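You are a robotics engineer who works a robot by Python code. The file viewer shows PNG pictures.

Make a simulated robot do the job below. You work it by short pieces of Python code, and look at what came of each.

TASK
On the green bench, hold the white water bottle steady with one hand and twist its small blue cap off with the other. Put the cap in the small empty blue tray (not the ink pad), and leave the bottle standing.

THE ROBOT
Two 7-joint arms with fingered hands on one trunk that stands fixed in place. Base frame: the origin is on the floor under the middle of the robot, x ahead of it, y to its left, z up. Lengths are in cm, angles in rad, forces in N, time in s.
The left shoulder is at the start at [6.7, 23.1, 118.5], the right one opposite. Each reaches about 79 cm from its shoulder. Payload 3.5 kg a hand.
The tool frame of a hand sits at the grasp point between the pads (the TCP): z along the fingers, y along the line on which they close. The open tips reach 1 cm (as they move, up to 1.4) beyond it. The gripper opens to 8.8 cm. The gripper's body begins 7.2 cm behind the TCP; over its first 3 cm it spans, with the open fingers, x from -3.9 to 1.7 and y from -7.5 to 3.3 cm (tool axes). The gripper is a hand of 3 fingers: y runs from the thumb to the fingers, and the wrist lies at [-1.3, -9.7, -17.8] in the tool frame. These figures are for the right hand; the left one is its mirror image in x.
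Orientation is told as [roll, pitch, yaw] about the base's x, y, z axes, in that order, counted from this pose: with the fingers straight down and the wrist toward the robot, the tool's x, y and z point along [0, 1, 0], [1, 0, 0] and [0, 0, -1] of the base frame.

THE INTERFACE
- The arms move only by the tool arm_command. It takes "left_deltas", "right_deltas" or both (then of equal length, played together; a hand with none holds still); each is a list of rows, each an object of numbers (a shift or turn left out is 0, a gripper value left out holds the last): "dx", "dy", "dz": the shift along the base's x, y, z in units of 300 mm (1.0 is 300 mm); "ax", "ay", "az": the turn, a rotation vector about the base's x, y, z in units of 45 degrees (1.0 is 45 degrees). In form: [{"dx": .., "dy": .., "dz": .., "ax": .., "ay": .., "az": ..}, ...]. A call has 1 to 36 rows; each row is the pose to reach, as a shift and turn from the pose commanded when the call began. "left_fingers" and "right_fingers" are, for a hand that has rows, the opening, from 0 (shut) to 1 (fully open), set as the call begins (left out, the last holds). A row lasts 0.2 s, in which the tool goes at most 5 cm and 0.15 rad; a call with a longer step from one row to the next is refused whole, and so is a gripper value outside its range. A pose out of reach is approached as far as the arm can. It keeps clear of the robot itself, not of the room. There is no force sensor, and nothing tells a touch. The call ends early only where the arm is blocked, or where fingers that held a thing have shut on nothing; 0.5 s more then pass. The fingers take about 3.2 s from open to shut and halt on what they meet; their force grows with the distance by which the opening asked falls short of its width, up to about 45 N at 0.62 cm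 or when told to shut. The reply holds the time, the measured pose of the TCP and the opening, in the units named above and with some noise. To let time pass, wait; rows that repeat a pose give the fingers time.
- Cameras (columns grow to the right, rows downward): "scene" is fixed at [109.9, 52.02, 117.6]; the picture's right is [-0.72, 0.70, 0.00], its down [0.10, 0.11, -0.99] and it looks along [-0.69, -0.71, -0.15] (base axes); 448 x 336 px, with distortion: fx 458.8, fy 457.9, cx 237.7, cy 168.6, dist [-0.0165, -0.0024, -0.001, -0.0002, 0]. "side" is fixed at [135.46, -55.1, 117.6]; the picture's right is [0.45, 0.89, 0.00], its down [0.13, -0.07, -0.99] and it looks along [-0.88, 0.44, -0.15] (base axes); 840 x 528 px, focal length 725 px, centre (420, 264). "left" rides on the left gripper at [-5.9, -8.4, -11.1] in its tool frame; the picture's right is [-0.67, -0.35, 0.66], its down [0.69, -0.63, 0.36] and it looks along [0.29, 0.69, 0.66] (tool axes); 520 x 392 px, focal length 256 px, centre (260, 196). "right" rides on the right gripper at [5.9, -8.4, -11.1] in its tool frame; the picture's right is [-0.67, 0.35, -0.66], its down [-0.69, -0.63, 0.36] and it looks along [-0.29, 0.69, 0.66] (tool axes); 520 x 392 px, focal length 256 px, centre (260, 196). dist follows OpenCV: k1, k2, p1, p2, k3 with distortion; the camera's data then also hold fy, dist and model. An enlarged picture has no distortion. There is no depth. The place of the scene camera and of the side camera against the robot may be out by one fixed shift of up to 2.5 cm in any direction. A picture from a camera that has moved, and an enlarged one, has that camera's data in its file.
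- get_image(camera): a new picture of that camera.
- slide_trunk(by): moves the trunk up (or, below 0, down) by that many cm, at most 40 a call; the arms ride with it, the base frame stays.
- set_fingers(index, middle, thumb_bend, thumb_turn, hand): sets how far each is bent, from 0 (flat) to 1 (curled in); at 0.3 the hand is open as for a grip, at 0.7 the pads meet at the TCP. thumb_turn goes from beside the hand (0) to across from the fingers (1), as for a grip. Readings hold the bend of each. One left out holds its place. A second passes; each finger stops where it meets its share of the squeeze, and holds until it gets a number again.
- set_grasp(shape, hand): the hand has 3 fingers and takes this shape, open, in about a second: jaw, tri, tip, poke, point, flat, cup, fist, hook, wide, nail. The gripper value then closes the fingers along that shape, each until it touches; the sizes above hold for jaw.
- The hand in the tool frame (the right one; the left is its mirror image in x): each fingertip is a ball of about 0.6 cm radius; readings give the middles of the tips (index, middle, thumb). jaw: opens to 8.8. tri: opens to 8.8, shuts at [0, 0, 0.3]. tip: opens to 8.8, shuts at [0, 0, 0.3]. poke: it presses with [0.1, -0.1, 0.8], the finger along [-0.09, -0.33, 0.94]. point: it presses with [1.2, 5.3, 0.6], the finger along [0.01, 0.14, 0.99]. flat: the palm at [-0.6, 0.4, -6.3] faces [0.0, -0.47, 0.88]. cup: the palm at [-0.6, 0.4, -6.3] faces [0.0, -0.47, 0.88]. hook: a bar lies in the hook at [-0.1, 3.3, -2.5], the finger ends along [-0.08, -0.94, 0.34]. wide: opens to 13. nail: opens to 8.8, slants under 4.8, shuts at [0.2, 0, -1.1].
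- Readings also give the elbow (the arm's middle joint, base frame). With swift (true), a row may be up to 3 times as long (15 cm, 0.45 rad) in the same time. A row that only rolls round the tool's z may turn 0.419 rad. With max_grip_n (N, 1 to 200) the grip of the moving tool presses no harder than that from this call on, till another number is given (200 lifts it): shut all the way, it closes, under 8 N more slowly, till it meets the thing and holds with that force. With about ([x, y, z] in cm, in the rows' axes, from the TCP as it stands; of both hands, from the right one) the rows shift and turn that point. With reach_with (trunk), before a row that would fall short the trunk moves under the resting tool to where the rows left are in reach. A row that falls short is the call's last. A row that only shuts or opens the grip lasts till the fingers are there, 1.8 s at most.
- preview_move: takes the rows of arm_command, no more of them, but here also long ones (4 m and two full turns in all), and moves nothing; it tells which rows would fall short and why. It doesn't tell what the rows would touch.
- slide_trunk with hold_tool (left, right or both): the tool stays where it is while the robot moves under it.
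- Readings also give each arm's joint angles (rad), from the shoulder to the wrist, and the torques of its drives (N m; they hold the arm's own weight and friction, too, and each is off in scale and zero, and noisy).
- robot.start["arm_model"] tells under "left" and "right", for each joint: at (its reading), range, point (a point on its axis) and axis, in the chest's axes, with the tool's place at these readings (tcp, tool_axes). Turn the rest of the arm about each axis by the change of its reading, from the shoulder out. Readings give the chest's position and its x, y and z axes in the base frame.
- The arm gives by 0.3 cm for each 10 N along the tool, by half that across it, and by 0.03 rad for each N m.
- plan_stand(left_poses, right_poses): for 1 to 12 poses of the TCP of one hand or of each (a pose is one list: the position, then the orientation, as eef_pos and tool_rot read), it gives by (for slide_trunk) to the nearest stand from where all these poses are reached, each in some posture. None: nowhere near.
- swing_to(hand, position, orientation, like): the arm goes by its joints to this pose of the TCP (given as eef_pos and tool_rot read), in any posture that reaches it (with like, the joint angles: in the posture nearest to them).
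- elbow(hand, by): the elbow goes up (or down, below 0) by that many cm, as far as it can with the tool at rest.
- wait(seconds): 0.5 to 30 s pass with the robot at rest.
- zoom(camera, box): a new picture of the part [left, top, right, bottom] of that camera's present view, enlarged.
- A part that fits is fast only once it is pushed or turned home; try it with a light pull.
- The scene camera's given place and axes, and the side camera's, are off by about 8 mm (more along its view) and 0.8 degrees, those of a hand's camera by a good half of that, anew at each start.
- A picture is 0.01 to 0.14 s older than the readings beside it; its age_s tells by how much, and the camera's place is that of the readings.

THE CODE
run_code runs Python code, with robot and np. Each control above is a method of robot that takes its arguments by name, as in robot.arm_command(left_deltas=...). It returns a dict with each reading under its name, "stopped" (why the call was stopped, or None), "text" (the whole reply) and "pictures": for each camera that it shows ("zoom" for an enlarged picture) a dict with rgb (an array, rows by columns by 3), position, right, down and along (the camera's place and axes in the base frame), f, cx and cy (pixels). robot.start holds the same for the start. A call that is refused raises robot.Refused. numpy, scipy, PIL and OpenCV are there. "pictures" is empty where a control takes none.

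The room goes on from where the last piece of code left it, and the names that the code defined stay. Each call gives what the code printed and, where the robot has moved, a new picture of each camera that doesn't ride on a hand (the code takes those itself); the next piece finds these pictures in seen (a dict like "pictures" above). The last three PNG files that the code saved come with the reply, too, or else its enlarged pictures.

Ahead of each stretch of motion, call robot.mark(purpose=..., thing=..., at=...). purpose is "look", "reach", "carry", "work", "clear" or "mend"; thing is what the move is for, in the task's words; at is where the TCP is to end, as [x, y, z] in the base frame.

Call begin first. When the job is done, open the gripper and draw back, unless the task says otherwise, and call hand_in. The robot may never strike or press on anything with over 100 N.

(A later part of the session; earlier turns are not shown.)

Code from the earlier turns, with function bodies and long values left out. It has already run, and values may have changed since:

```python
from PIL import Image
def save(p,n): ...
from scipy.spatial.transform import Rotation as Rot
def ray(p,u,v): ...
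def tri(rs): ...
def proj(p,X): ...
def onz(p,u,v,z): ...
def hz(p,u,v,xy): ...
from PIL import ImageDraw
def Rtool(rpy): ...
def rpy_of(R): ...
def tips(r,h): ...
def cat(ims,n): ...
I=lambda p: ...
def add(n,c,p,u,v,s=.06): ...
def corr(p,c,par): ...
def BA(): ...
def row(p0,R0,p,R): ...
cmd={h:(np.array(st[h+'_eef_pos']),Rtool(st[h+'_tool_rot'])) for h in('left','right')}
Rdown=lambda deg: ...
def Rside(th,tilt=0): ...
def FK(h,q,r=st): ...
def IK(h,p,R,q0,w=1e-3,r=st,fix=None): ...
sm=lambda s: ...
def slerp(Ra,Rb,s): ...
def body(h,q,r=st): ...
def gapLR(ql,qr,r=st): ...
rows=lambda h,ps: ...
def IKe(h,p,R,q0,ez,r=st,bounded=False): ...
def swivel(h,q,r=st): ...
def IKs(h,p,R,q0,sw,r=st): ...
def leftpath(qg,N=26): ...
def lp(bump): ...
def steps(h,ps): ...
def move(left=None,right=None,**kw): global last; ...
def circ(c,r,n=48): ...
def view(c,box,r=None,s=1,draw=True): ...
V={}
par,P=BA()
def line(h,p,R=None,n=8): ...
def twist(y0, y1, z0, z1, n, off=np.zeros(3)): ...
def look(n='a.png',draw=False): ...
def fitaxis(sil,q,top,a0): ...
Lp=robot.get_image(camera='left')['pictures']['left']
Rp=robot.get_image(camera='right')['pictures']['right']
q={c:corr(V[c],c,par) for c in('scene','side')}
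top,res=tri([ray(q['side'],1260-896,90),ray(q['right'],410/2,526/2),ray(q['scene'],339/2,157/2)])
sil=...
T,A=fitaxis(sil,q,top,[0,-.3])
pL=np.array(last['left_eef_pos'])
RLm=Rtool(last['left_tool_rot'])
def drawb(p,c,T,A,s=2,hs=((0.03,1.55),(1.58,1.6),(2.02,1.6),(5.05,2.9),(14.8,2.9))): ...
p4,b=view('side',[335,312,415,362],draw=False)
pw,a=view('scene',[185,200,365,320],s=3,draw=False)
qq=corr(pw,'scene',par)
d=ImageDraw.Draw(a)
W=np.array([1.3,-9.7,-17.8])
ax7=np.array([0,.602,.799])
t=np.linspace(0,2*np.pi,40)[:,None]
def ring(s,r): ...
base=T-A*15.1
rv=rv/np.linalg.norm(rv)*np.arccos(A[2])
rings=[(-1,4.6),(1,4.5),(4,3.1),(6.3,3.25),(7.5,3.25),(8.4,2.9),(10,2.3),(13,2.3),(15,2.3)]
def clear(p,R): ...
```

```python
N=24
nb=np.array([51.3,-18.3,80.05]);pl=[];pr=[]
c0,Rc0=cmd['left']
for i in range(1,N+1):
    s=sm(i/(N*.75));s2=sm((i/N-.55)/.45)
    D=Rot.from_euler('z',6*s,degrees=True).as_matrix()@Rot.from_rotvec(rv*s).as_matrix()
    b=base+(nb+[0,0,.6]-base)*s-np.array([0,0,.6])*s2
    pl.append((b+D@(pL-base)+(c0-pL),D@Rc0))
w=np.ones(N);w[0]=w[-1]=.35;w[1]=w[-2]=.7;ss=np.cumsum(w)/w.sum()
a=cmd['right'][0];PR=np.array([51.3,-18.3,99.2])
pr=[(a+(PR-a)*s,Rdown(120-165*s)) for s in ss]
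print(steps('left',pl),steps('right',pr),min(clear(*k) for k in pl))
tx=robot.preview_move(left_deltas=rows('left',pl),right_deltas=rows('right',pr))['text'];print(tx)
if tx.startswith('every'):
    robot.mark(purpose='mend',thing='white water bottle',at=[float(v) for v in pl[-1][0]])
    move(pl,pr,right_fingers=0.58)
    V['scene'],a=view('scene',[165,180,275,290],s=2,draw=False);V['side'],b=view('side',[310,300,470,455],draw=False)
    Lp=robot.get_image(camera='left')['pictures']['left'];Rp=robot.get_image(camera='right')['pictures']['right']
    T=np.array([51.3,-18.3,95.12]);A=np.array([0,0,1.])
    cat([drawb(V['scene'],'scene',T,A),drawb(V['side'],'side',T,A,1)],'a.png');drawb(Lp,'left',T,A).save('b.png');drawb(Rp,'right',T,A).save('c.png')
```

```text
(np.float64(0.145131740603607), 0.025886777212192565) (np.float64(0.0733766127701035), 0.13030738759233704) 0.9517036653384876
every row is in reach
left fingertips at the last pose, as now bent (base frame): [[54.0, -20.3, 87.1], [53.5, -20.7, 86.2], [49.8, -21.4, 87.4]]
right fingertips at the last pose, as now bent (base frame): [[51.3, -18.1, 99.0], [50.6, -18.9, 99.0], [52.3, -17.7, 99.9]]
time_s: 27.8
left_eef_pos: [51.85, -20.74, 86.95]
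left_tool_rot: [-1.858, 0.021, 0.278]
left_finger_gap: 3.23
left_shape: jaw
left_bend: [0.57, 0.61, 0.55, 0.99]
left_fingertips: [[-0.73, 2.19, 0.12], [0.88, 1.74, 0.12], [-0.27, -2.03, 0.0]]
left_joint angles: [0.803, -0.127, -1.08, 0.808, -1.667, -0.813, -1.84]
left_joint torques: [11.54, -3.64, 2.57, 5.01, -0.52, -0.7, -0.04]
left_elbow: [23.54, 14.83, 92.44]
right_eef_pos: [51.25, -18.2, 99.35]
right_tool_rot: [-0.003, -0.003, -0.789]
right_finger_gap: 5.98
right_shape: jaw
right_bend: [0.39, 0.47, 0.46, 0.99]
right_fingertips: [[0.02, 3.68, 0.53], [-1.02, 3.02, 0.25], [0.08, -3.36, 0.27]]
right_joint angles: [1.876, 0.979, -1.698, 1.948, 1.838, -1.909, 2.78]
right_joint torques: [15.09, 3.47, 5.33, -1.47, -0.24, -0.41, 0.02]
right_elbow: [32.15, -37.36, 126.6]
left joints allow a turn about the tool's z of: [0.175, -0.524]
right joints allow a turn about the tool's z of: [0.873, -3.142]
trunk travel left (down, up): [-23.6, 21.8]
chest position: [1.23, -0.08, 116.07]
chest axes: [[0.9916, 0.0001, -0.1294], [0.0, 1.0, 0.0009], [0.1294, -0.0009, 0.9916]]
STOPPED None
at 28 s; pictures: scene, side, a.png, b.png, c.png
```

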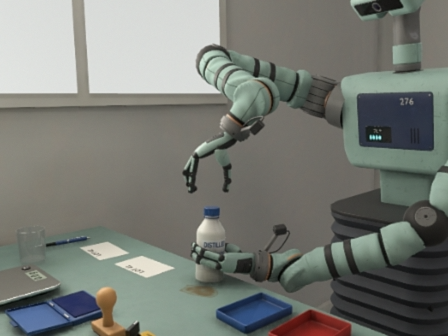

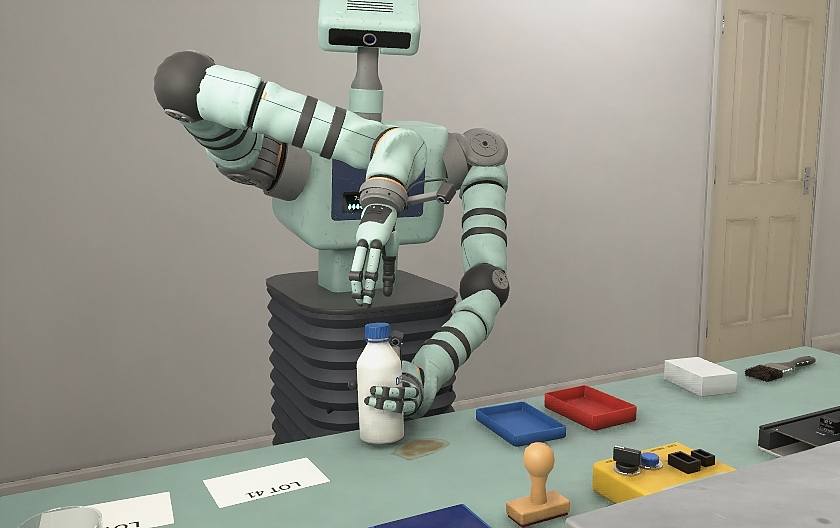

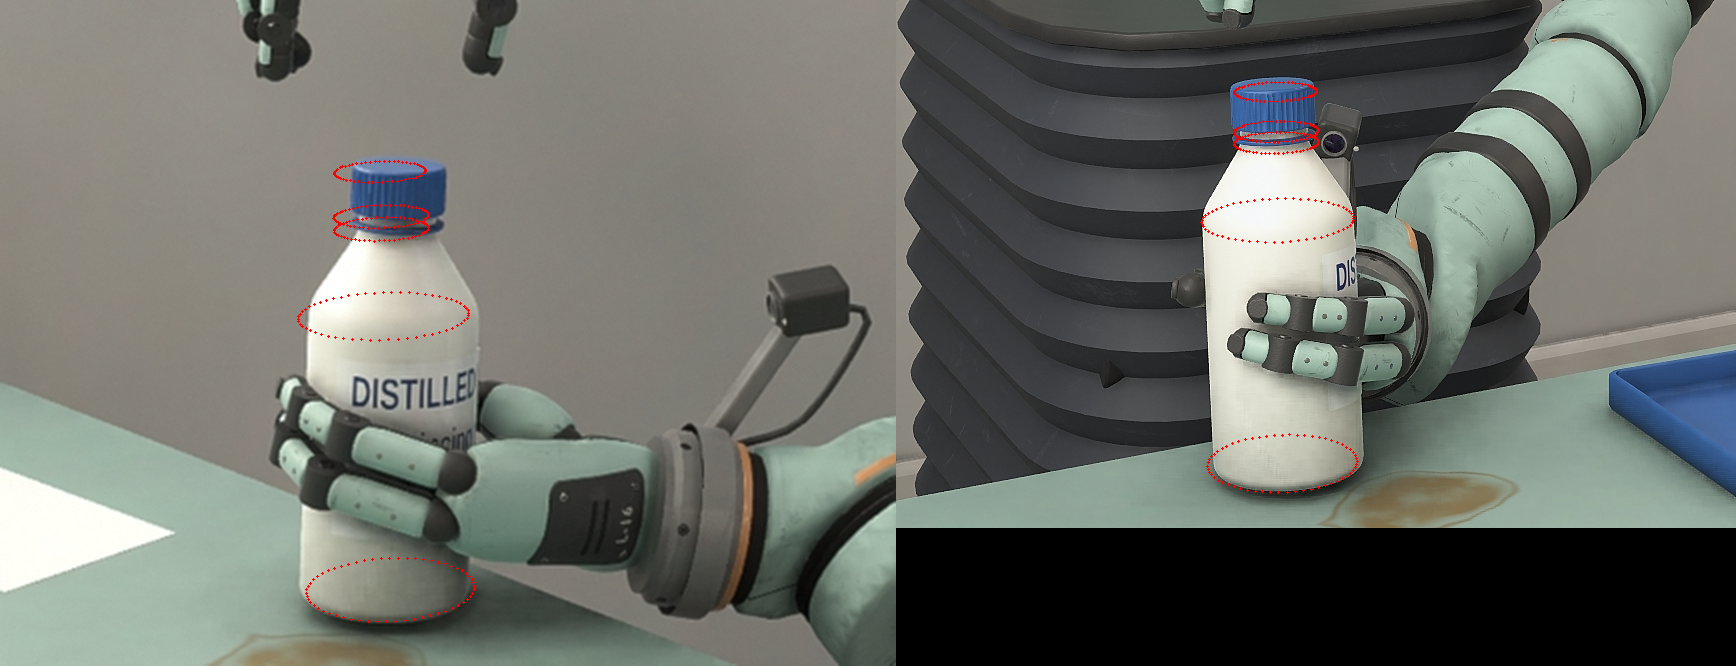

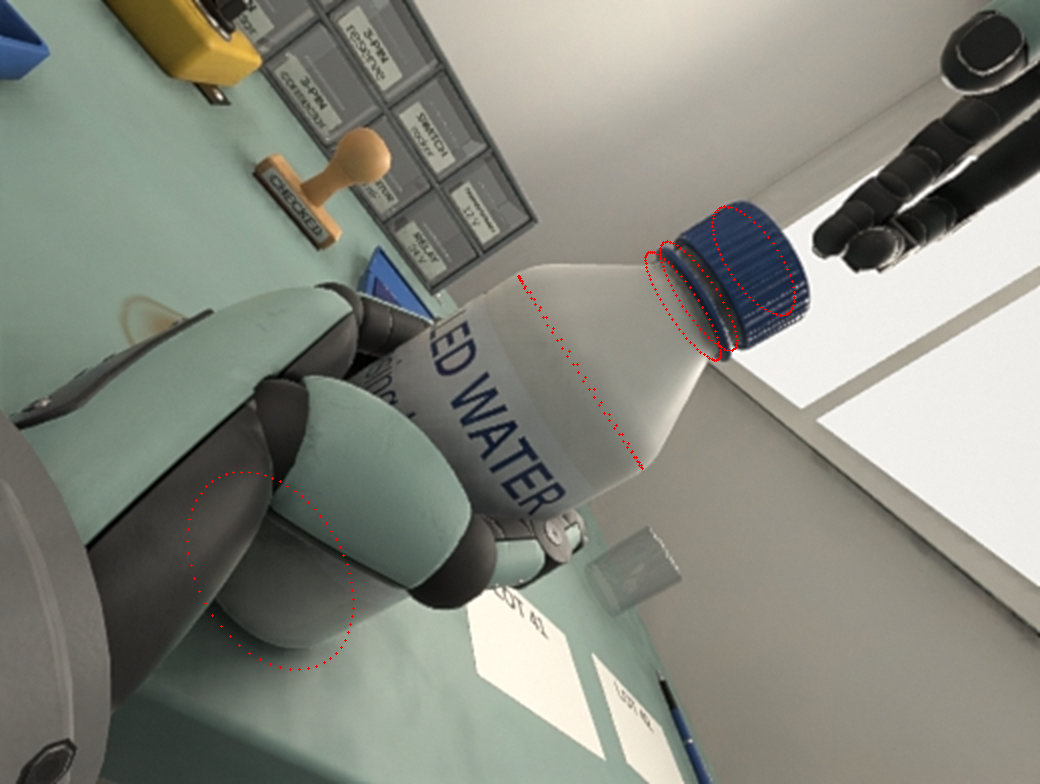

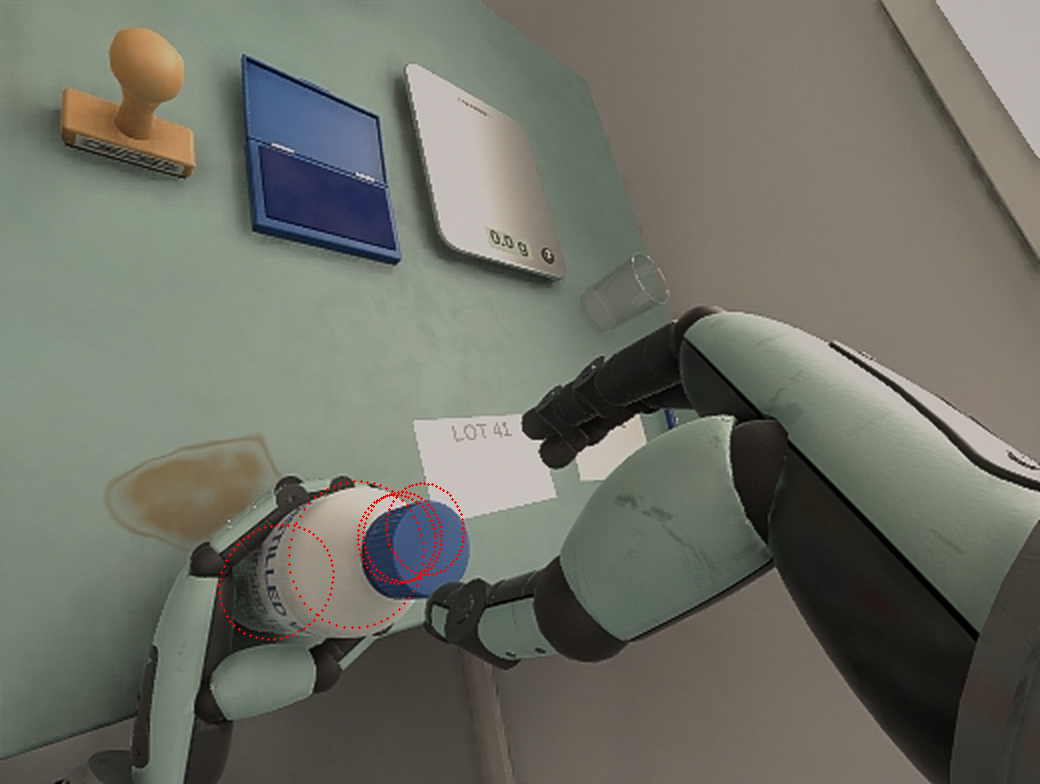

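```python
q={c:corr(V[c],c,par) for c in('scene','side')};q['left']=corr(Lp,'left',par);q['right']=corr(Rp,'right',par)
top,res=tri([ray(q['side'],1272-896,85),ray(q['right'],432/2,546/2),ray(q['scene'],399/2,167/2)]);print(top,res)
sil=[('scene',307/2,330/2),('scene',306/2,370/2),('scene',302/2,530/2),('scene',301/2,580/2),('scene',479/2,330/2),('scene',478/2,370/2),('scene',469/2,580/2),
     ('side',1202-896,235),('side',1206-896,330),('side',1213-896,455),('side',1356-896,235),('side',1362-896,450)]
T,A=fitaxis(sil,q,top,[0,0]);print(T,A*100,np.degrees(np.arccos(A[2])),'base',T-A*15.1)
p1,a=view('side',[325,215,425,310],draw=True);p2,b=view('right',[240,130,400,260],s=2)
cat([a,b],'a.png')
print(cmd['left'][0],rpy_of(cmd['left'][1]))
```

```text
[ 50.63 -18.19  95.2 ] [array([-0.01, -0.02,  0.  ]), array([-0.03,  0.06, -0.04]), array([ 0.04, -0.04,  0.04])]
[-0.    0.03 -0.    0.05  0.04  0.02  0.    0.05  0.07  0.02  0.05  0.05 -0.01  0.09  0.  ]
[ 50.62 -18.14  95.2 ] [-6.83  0.55 99.76] 3.9297012638882682 base [ 51.65 -18.22  80.13]
[ 51.86 -20.97  86.83] [-1.86  0.02  0.28]
at 31 s; pictures: a.png
```

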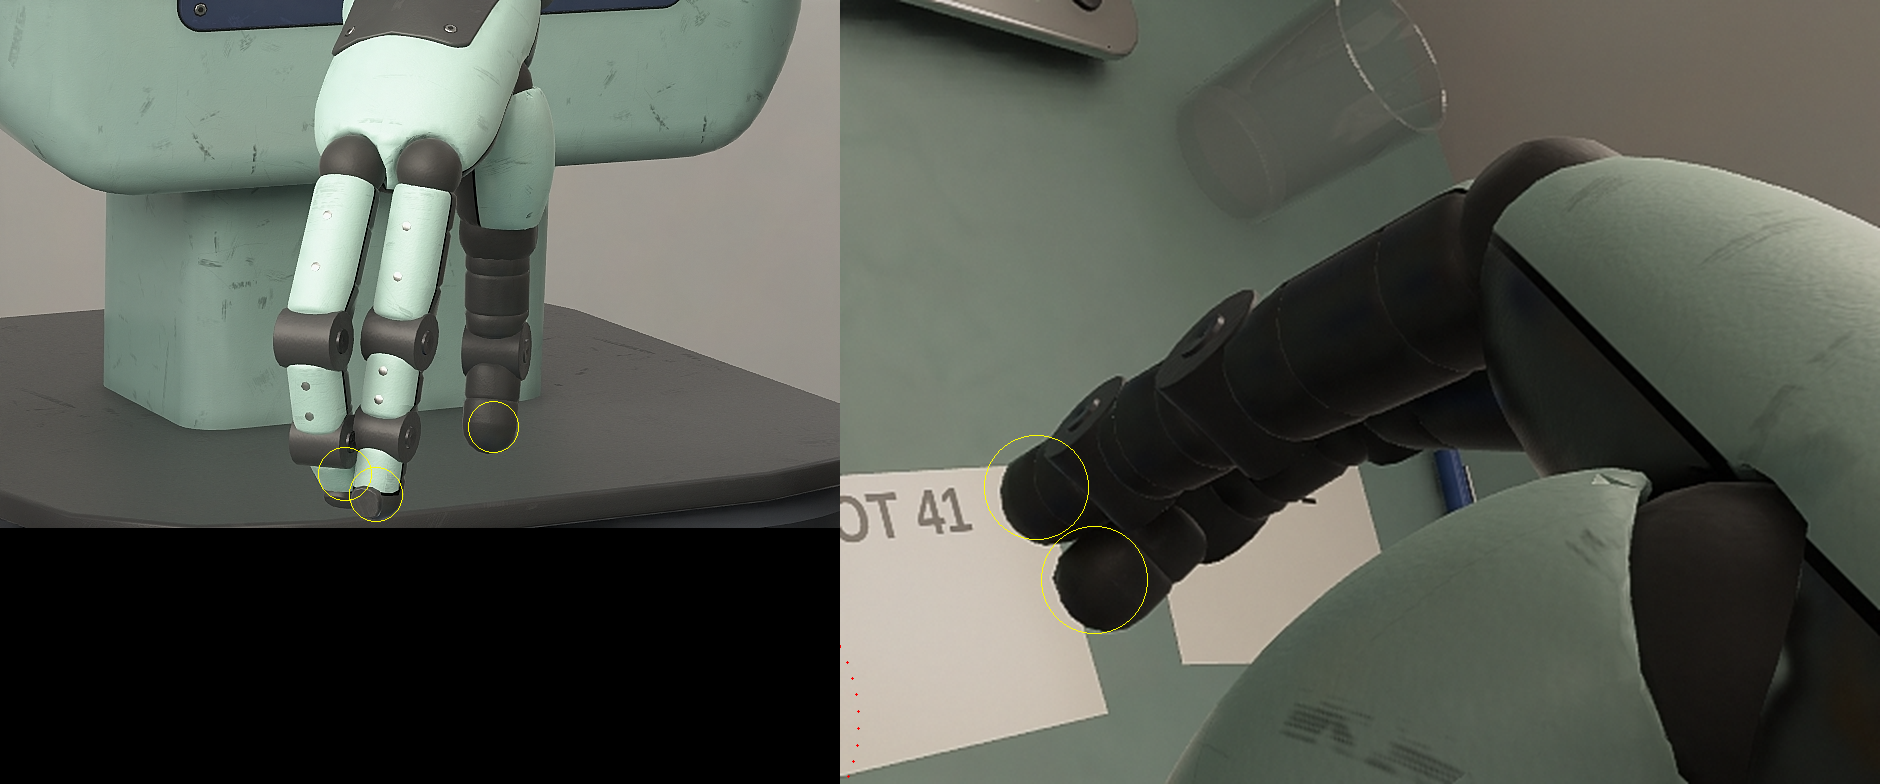

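```python
base=T-A*15.1
rv=np.cross(A,[0,0,1]);rv=rv/np.linalg.norm(rv)*np.arccos(A[2]);D=Rot.from_rotvec(rv).as_matrix()
c0,Rc0=cmd['left'];pn=base+D@(c0-base)+[0,0,-.4]
print(clear(pn,D@Rc0))
robot.mark(purpose='mend',thing='white water bottle',at=[float(v) for v in pn])
move(left=line('left',pn,D@Rc0,5))
last=robot.set_grasp(shape='tri',hand='right');print(last['text'])
def full(T,A=np.array([0,0,1.])):
    global Lp,Rp
    V['scene'],a=view('scene',[165,180,275,290],s=2,draw=False);V['side'],b=view('side',[310,300,470,455],draw=False)
    Lp=robot.get_image(camera='left')['pictures']['left'];Rp=robot.get_image(camera='right')['pictures']['right']
    cat([drawb(V['scene'],'scene',T,A),drawb(V['side'],'side',T,A,1)],'a.png');drawb(Lp,'left',T,A).save('b.png');drawb(Rp,'right',T,A).save('c.png')
T=np.r_[base[:2],95.12];full(T)
```

```text
0.8902170090886307
time_s: 32.1
left_eef_pos: [52.32, -20.99, 86.79]
left_tool_rot: [-1.832, 0.091, 0.283]
left_finger_gap: 3.21
left_shape: jaw
left_bend: [0.57, 0.62, 0.55, 0.99]
left_fingertips: [[-0.83, 2.24, 0.07], [0.88, 1.74, 0.12], [-0.13, -2.05, -0.02]]
left_joint angles: [0.867, -0.091, -1.197, 0.846, -1.395, -0.824, -1.92]
left_joint torques: [8.6, -1.65, 1.24, 2.14, 0.04, 0.56, -0.22]
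left_elbow: [24.82, 15.49, 93.78]
right_eef_pos: [51.1, -18.06, 99.37]
right_tool_rot: [-0.004, -0.003, -0.788]
right_finger_gap: 5.98
right_shape: jaw
right_bend: [0.39, 0.47, 0.46, 0.99]
right_fingertips: [[0.02, 3.68, 0.53], [-1.02, 3.02, 0.25], [0.08, -3.36, 0.27]]
right_joint angles: [1.874, 0.979, -1.698, 1.946, 1.836, -1.909, 2.777]
right_joint torques: [15.19, 4.26, 5.75, -1.48, -0.19, -0.38, -0.05]
right_elbow: [32.57, -37.35, 126.28]
left joints allow a turn about the tool's z of: [0.175, -2.269]
trunk travel left (down, up): [-23.6, 21.8]
chest position: [1.04, -0.2, 115.95]
chest axes: [[0.9917, 0.0001, -0.1283], [0.0, 1.0, 0.0004], [0.1283, -0.0004, 0.9917]]
STOPPED None
time_s: 33.1
left_eef_pos: [52.33, -20.99, 86.79]
left_tool_rot: [-1.832, 0.091, 0.283]
left_finger_gap: 3.21
left_shape: jaw
left_bend: [0.57, 0.62, 0.55, 0.99]
left_fingertips: [[-0.83, 2.24, 0.07], [0.88, 1.74, 0.12], [-0.13, -2.05, -0.02]]
left_joint angles: [0.867, -0.089, -1.197, 0.848, -1.395, -0.822, -1.92]
left_joint torques: [8.44, -2.1, 1.33, 1.86, -0.05, 0.43, -0.22]
left_elbow: [24.6, 15.11, 93.62]
right_eef_pos: [51.1, -18.07, 99.39]
right_tool_rot: [-0.004, -0.004, -0.788]
right_finger_gap: 8.13
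right_shape: tri
right_bend: [0.3, 0.31, 0.35, 0.98]
right_fingertips: [[0.2, 4.95, 0.18], [-0.79, 4.94, 0.23], [-0.06, -4.91, 0.08]]
right_joint angles: [1.874, 0.979, -1.698, 1.946, 1.836, -1.909, 2.777]
right_joint torques: [14.75, 4.32, 5.87, -1.41, -0.26, -0.31, 0.02]
right_elbow: [32.22, -37.14, 126.44]
trunk travel left (down, up): [-23.6, 21.8]
chest position: [1.05, -0.21, 115.94]
chest axes: [[0.9917, 0.0001, -0.1284], [0.0, 1.0, 0.0004], [0.1284, -0.0004, 0.9917]]
at 34 s; pictures: scene, side, a.png, b.png, c.png
```

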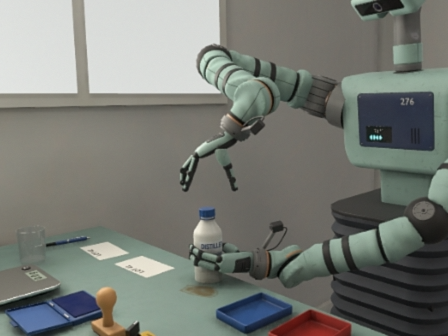

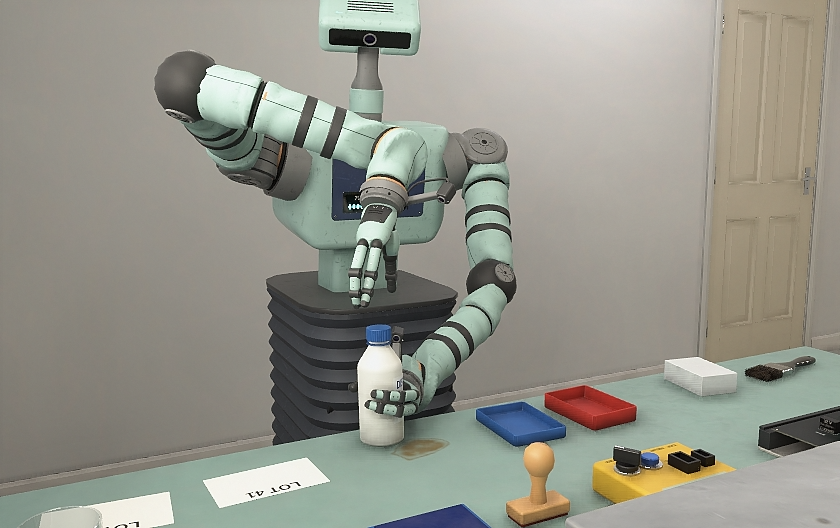

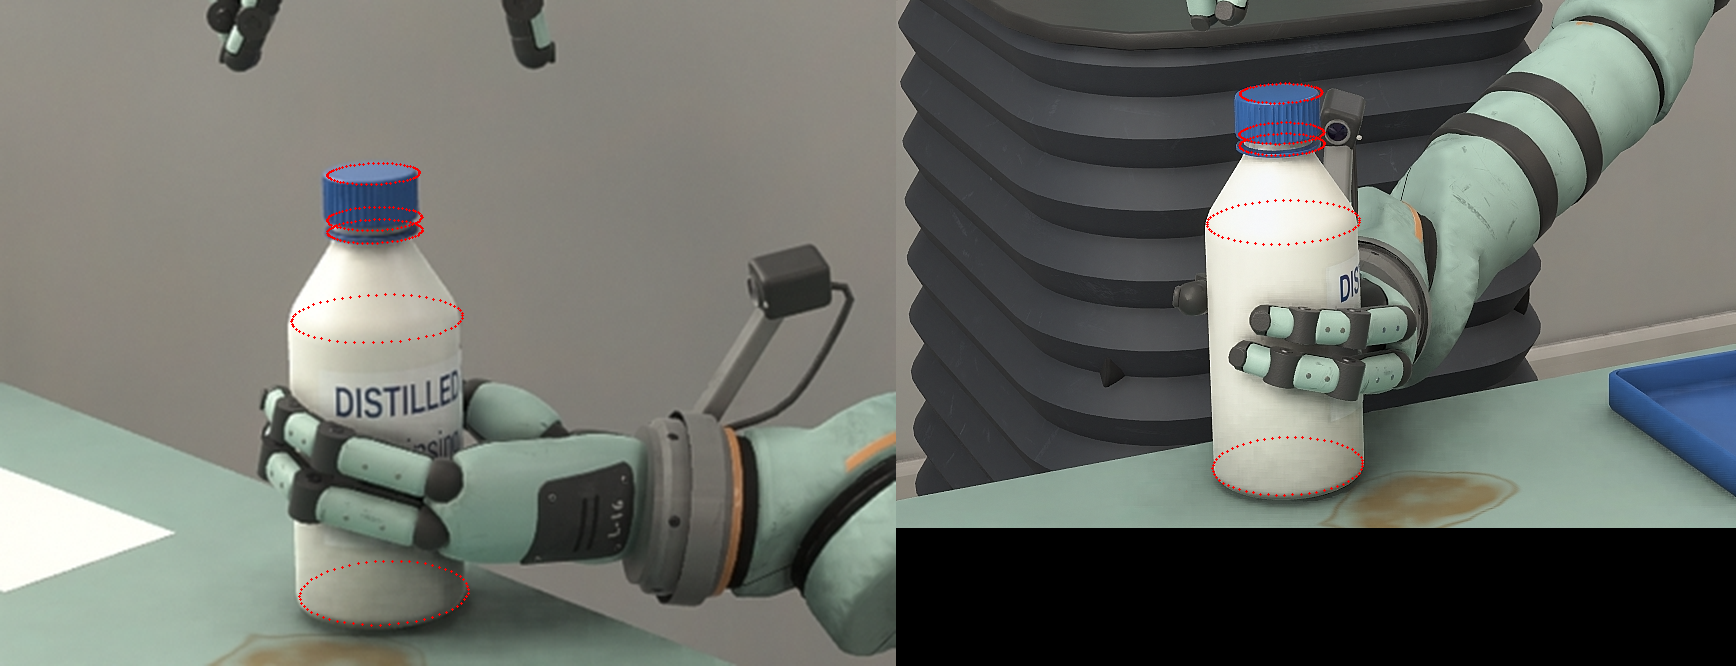

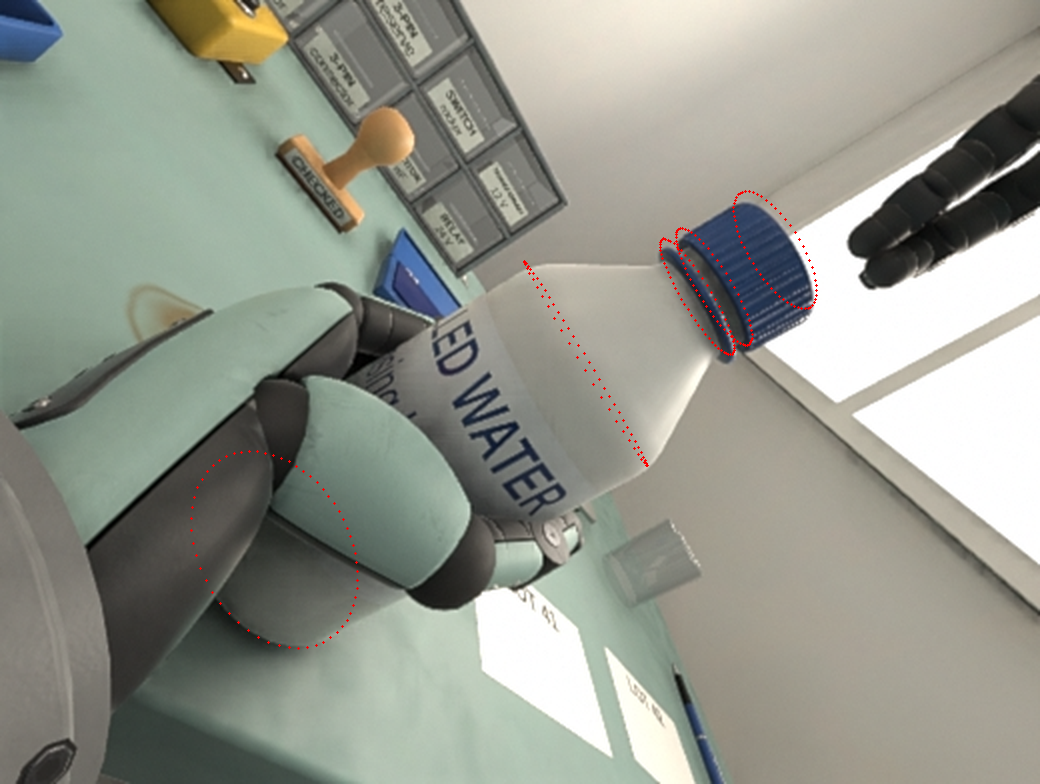

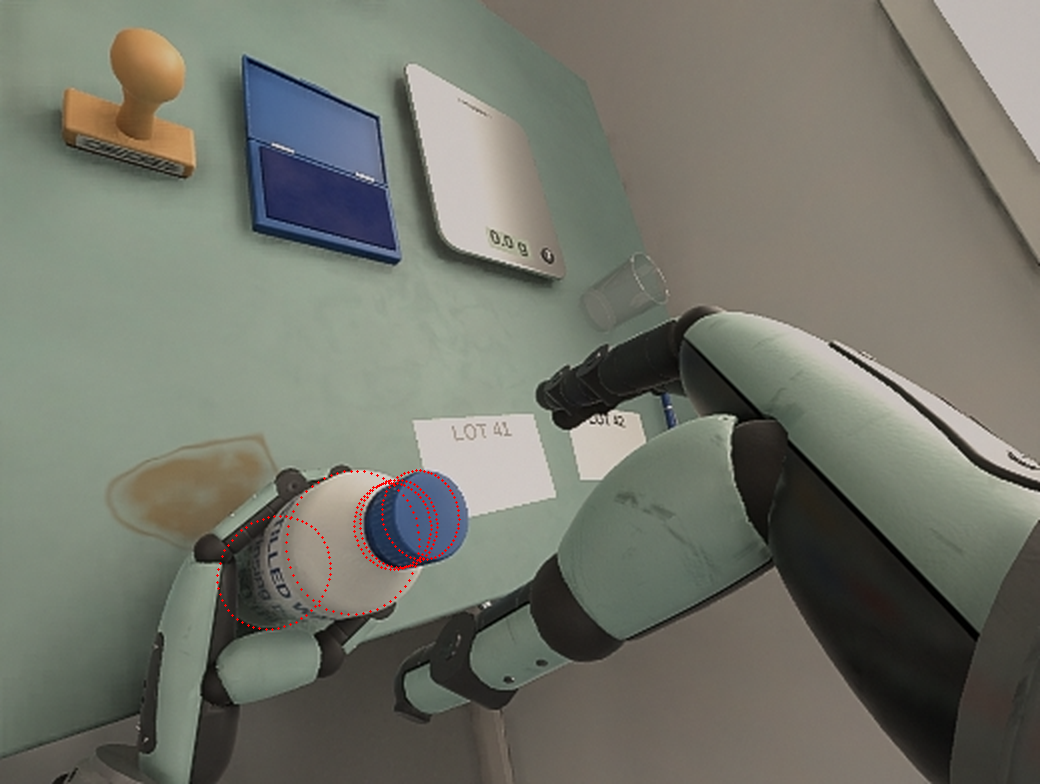

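```python
q={c:corr(V[c],c,par) for c in('scene','side')};q['right']=corr(Rp,'right',par)
C,res=tri([ray(q['side'],1277-896,94),ray(q['right'],431/2,516/2),ray(q['scene'],370/2,174/2)]);print(C,res)
G=np.array([C[0],C[1],94.38])+Rdown(-45)[:,0]*0.12
robot.mark(purpose='reach',thing='small blue cap',at=[float(v) for v in G])
move(right=line('right',G,n=7),right_fingers=0.52)
free=last
look('3.png',True)
```

```text
[ 51.59 -18.45  95.08] [array([-0.03, -0.07, -0.  ]), array([ 0.05,  0.07, -0.04]), array([-0.02,  0.01,  0.04])]
time_s: 36.0
left_eef_pos: [52.33, -20.99, 86.79]
left_tool_rot: [-1.832, 0.091, 0.283]
left_finger_gap: 3.21
left_shape: jaw
left_bend: [0.57, 0.62, 0.55, 0.99]
left_fingertips: [[-0.83, 2.24, 0.07], [0.88, 1.74, 0.12], [-0.13, -2.05, -0.02]]
left_joint angles: [0.867, -0.089, -1.197, 0.848, -1.395, -0.822, -1.922]
left_joint torques: [8.61, -2.4, 1.28, 1.61, -0.07, 0.31, -0.18]
left_elbow: [24.74, 15.57, 93.93]
right_eef_pos: [51.45, -18.32, 94.5]
right_tool_rot: [-0.004, -0.003, -0.788]
right_finger_gap: 4.77
right_shape: tri
right_bend: [0.39, 0.56, 0.56, 1.0]
right_fingertips: [[0.39, 3.58, 0.63], [-0.82, 2.2, 0.2], [0.12, -1.77, 0.12]]
right_joint angles: [1.775, 0.934, -1.726, 1.92, 1.707, -1.85, 2.798]
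right_joint torques: [15.35, 5.22, 5.85, -1.12, -0.32, -0.43, 0.01]
right_elbow: [33.54, -36.17, 123.4]
right joints allow a turn about the tool's z of: [0.873, -3.316]
trunk travel left (down, up): [-23.6, 21.8]
chest position: [1.06, -0.21, 115.95]
chest axes: [[0.9917, 0.0001, -0.1284], [0.0, 1.0, 0.0004], [0.1284, -0.0004, 0.9917]]
STOPPED None
at 36 s; pictures: scene, side, f_3.png
```

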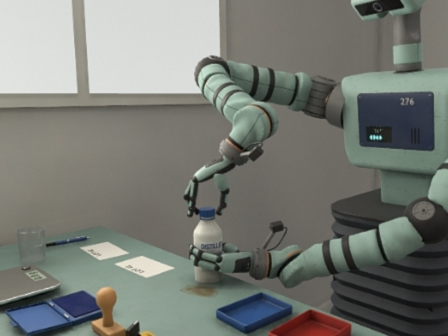

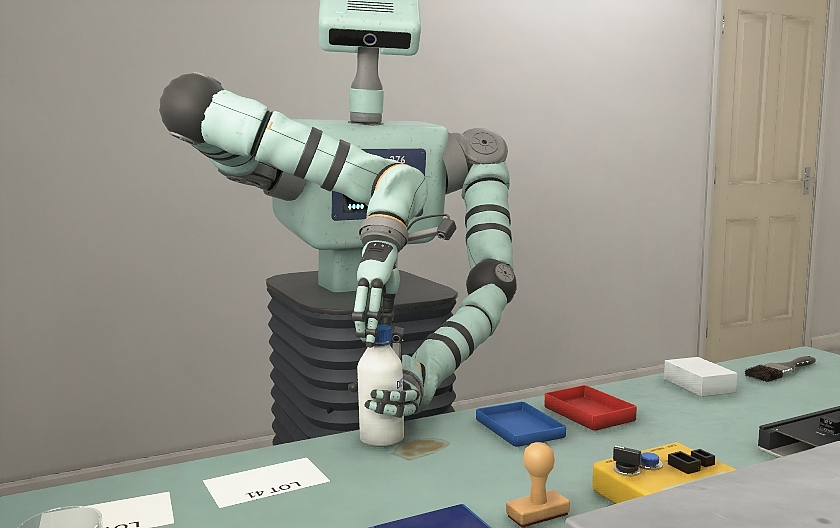

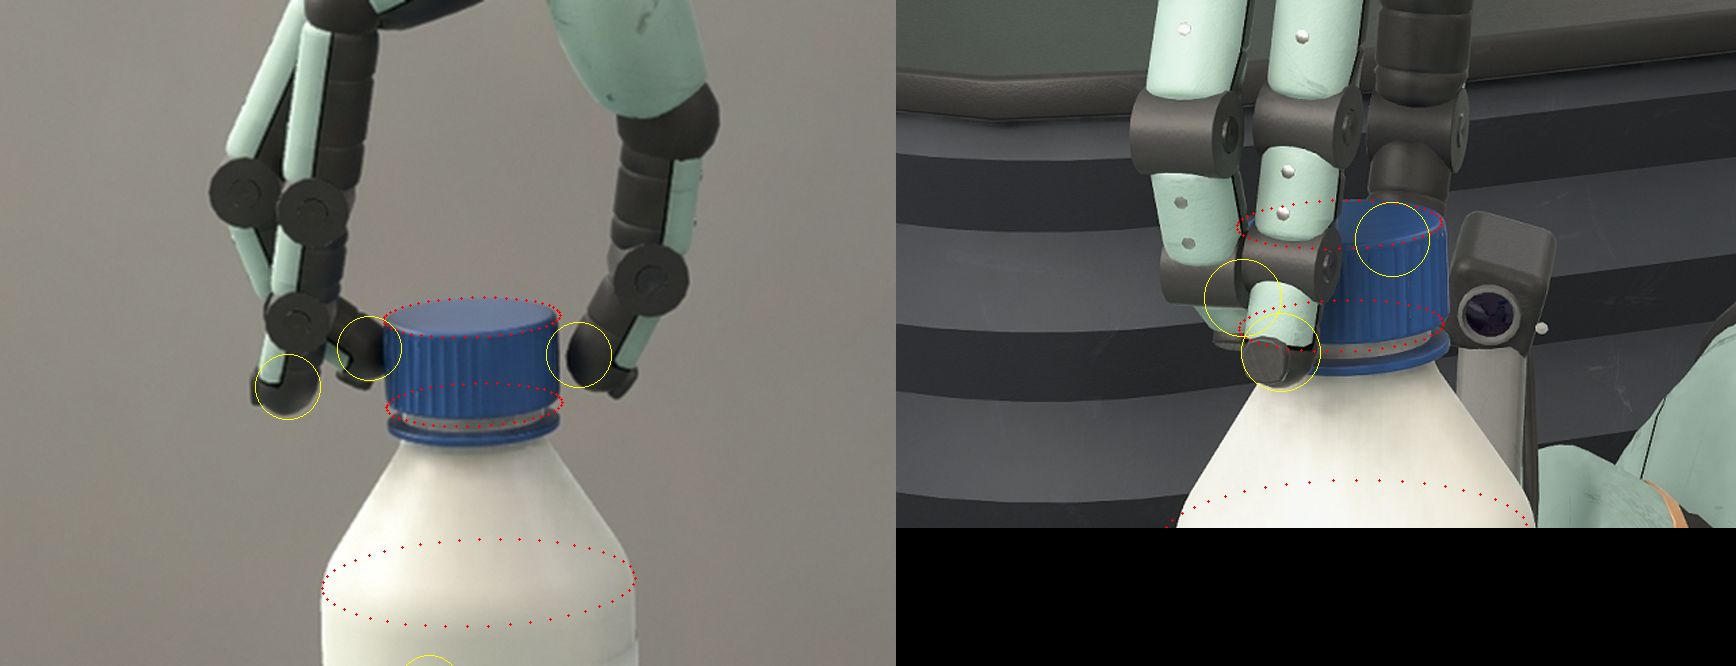

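View /workdir/runs/start0/h_3.png

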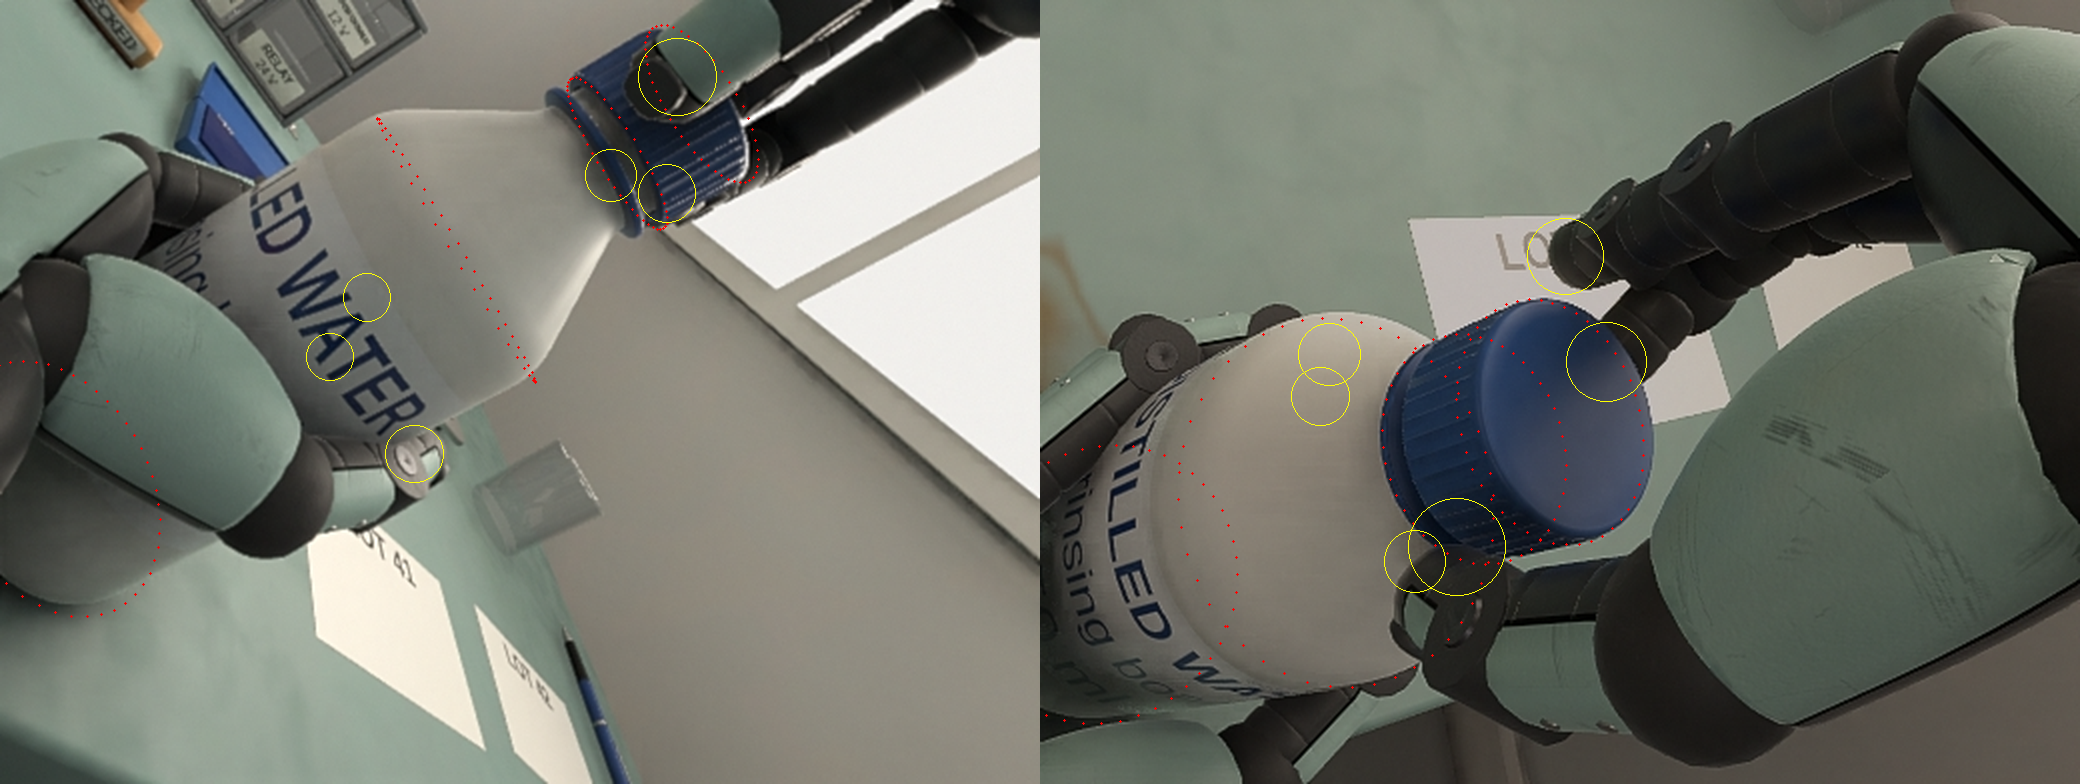

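```python
last=robot.wait(seconds=0.5);print(last['text'])
look('4.png',True)
```

```text
time_s: 36.5
left_eef_pos: [52.33, -21.0, 86.78]
left_tool_rot: [-1.832, 0.091, 0.283]
left_finger_gap: 3.21
left_shape: jaw
left_bend: [0.57, 0.62, 0.55, 0.99]
left_fingertips: [[-0.83, 2.24, 0.07], [0.88, 1.74, 0.12], [-0.13, -2.05, -0.02]]
left_joint angles: [0.867, -0.089, -1.197, 0.848, -1.395, -0.822, -1.92]
left_joint torques: [8.48, -2.2, 1.45, 1.99, -0.05, 0.38, -0.22]
left_elbow: [24.74, 15.57, 93.93]
right_eef_pos: [51.46, -18.34, 94.51]
right_tool_rot: [-0.004, -0.004, -0.788]
right_finger_gap: 5.11
right_shape: tri
right_bend: [0.43, 0.5, 0.5, 1.0]
right_fingertips: [[0.58, 3.47, 0.38], [-0.83, 2.75, 0.35], [0.0, -2.92, 0.16]]
right_joint angles: [1.775, 0.934, -1.726, 1.92, 1.707, -1.85, 2.798]
right_joint torques: [14.83, 4.28, 5.7, -0.84, -0.24, -0.29, 0.0]
right_elbow: [33.54, -36.17, 123.4]
trunk travel left (down, up): [-23.6, 21.8]
chest position: [1.06, -0.22, 115.94]
chest axes: [[0.9917, 0.0001, -0.1285], [0.0, 1.0, 0.0005], [0.1285, -0.0005, 0.9917]]
at 37 s; pictures: scene, side, f_4.png
```

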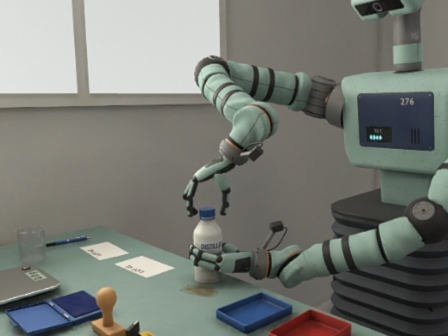

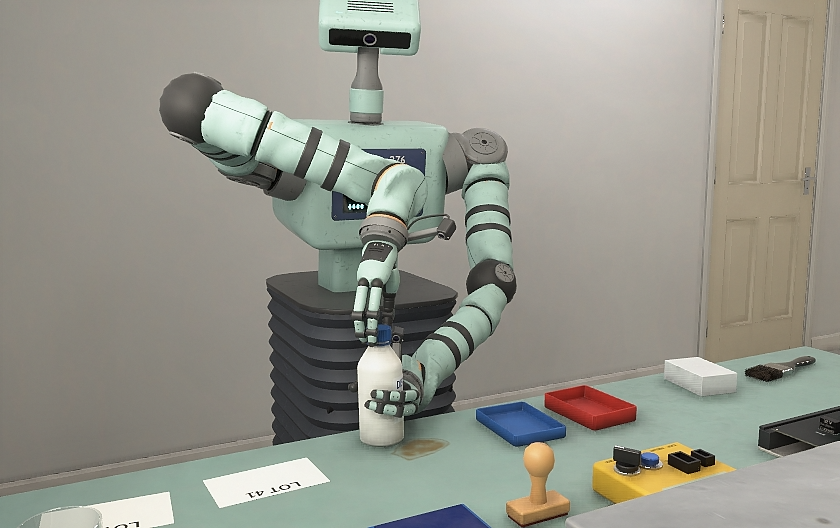

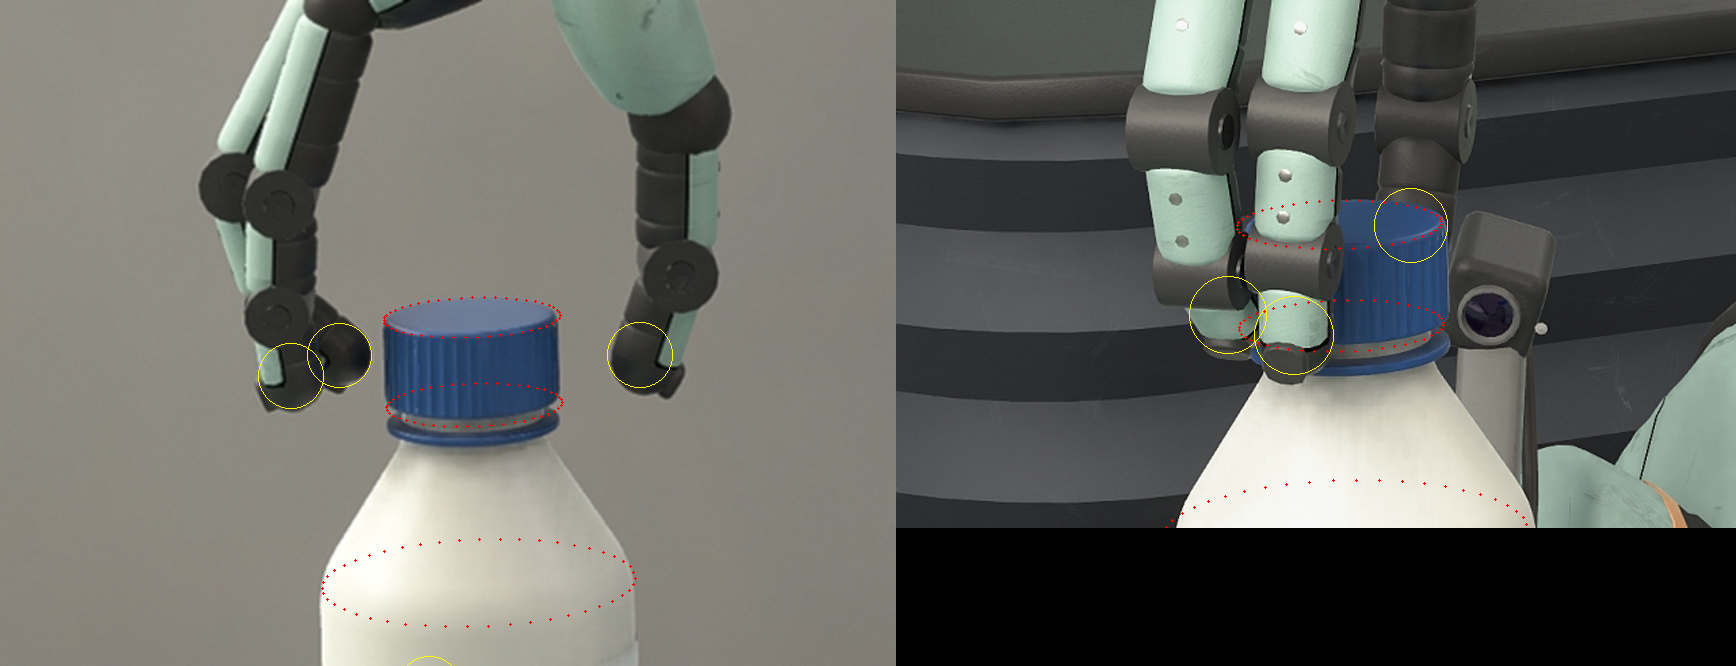

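```python
robot.mark(purpose='reach',thing='small blue cap',at=[float(v) for v in G])
move(right=[cmd['right']],right_fingers=0,max_grip_n=24)
look('5.png',True)
```

```text
time_s: 38.4
left_eef_pos: [52.29, -20.99, 86.79]
left_tool_rot: [-1.834, 0.091, 0.281]
left_finger_gap: 3.21
left_shape: jaw
left_bend: [0.57, 0.62, 0.55, 0.99]
left_fingertips: [[-0.83, 2.24, 0.07], [0.88, 1.74, 0.12], [-0.13, -2.05, -0.02]]
left_joint angles: [0.867, -0.091, -1.197, 0.848, -1.395, -0.824, -1.922]
left_joint torques: [8.58, -2.1, 1.97, 1.47, 0.06, 0.32, -0.14]
left_elbow: [24.74, 15.57, 93.93]
right_eef_pos: [51.47, -18.34, 94.55]
right_tool_rot: [-0.002, -0.004, -0.788]
right_finger_gap: 2.5
right_shape: tri
right_bend: [0.58, 0.59, 0.58, 1.0]
right_fingertips: [[0.82, 1.84, 0.39], [-0.83, 1.88, 0.19], [0.04, -1.84, 0.17]]
right_joint angles: [1.775, 0.934, -1.726, 1.918, 1.707, -1.852, 2.8]
right_joint torques: [14.78, 4.05, 5.37, -0.57, 0.12, 0.01, -0.09]
right_elbow: [33.54, -36.17, 123.4]
right joints allow a turn about the tool's z of: [0.873, -3.316]
trunk travel left (down, up): [-23.6, 21.8]
chest position: [1.04, -0.21, 115.95]
chest axes: [[0.9917, 0.0001, -0.1283], [0.0, 1.0, 0.0004], [0.1283, -0.0004, 0.9917]]
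STOPPED None
at 38 s; pictures: scene, side, f_5.png
```

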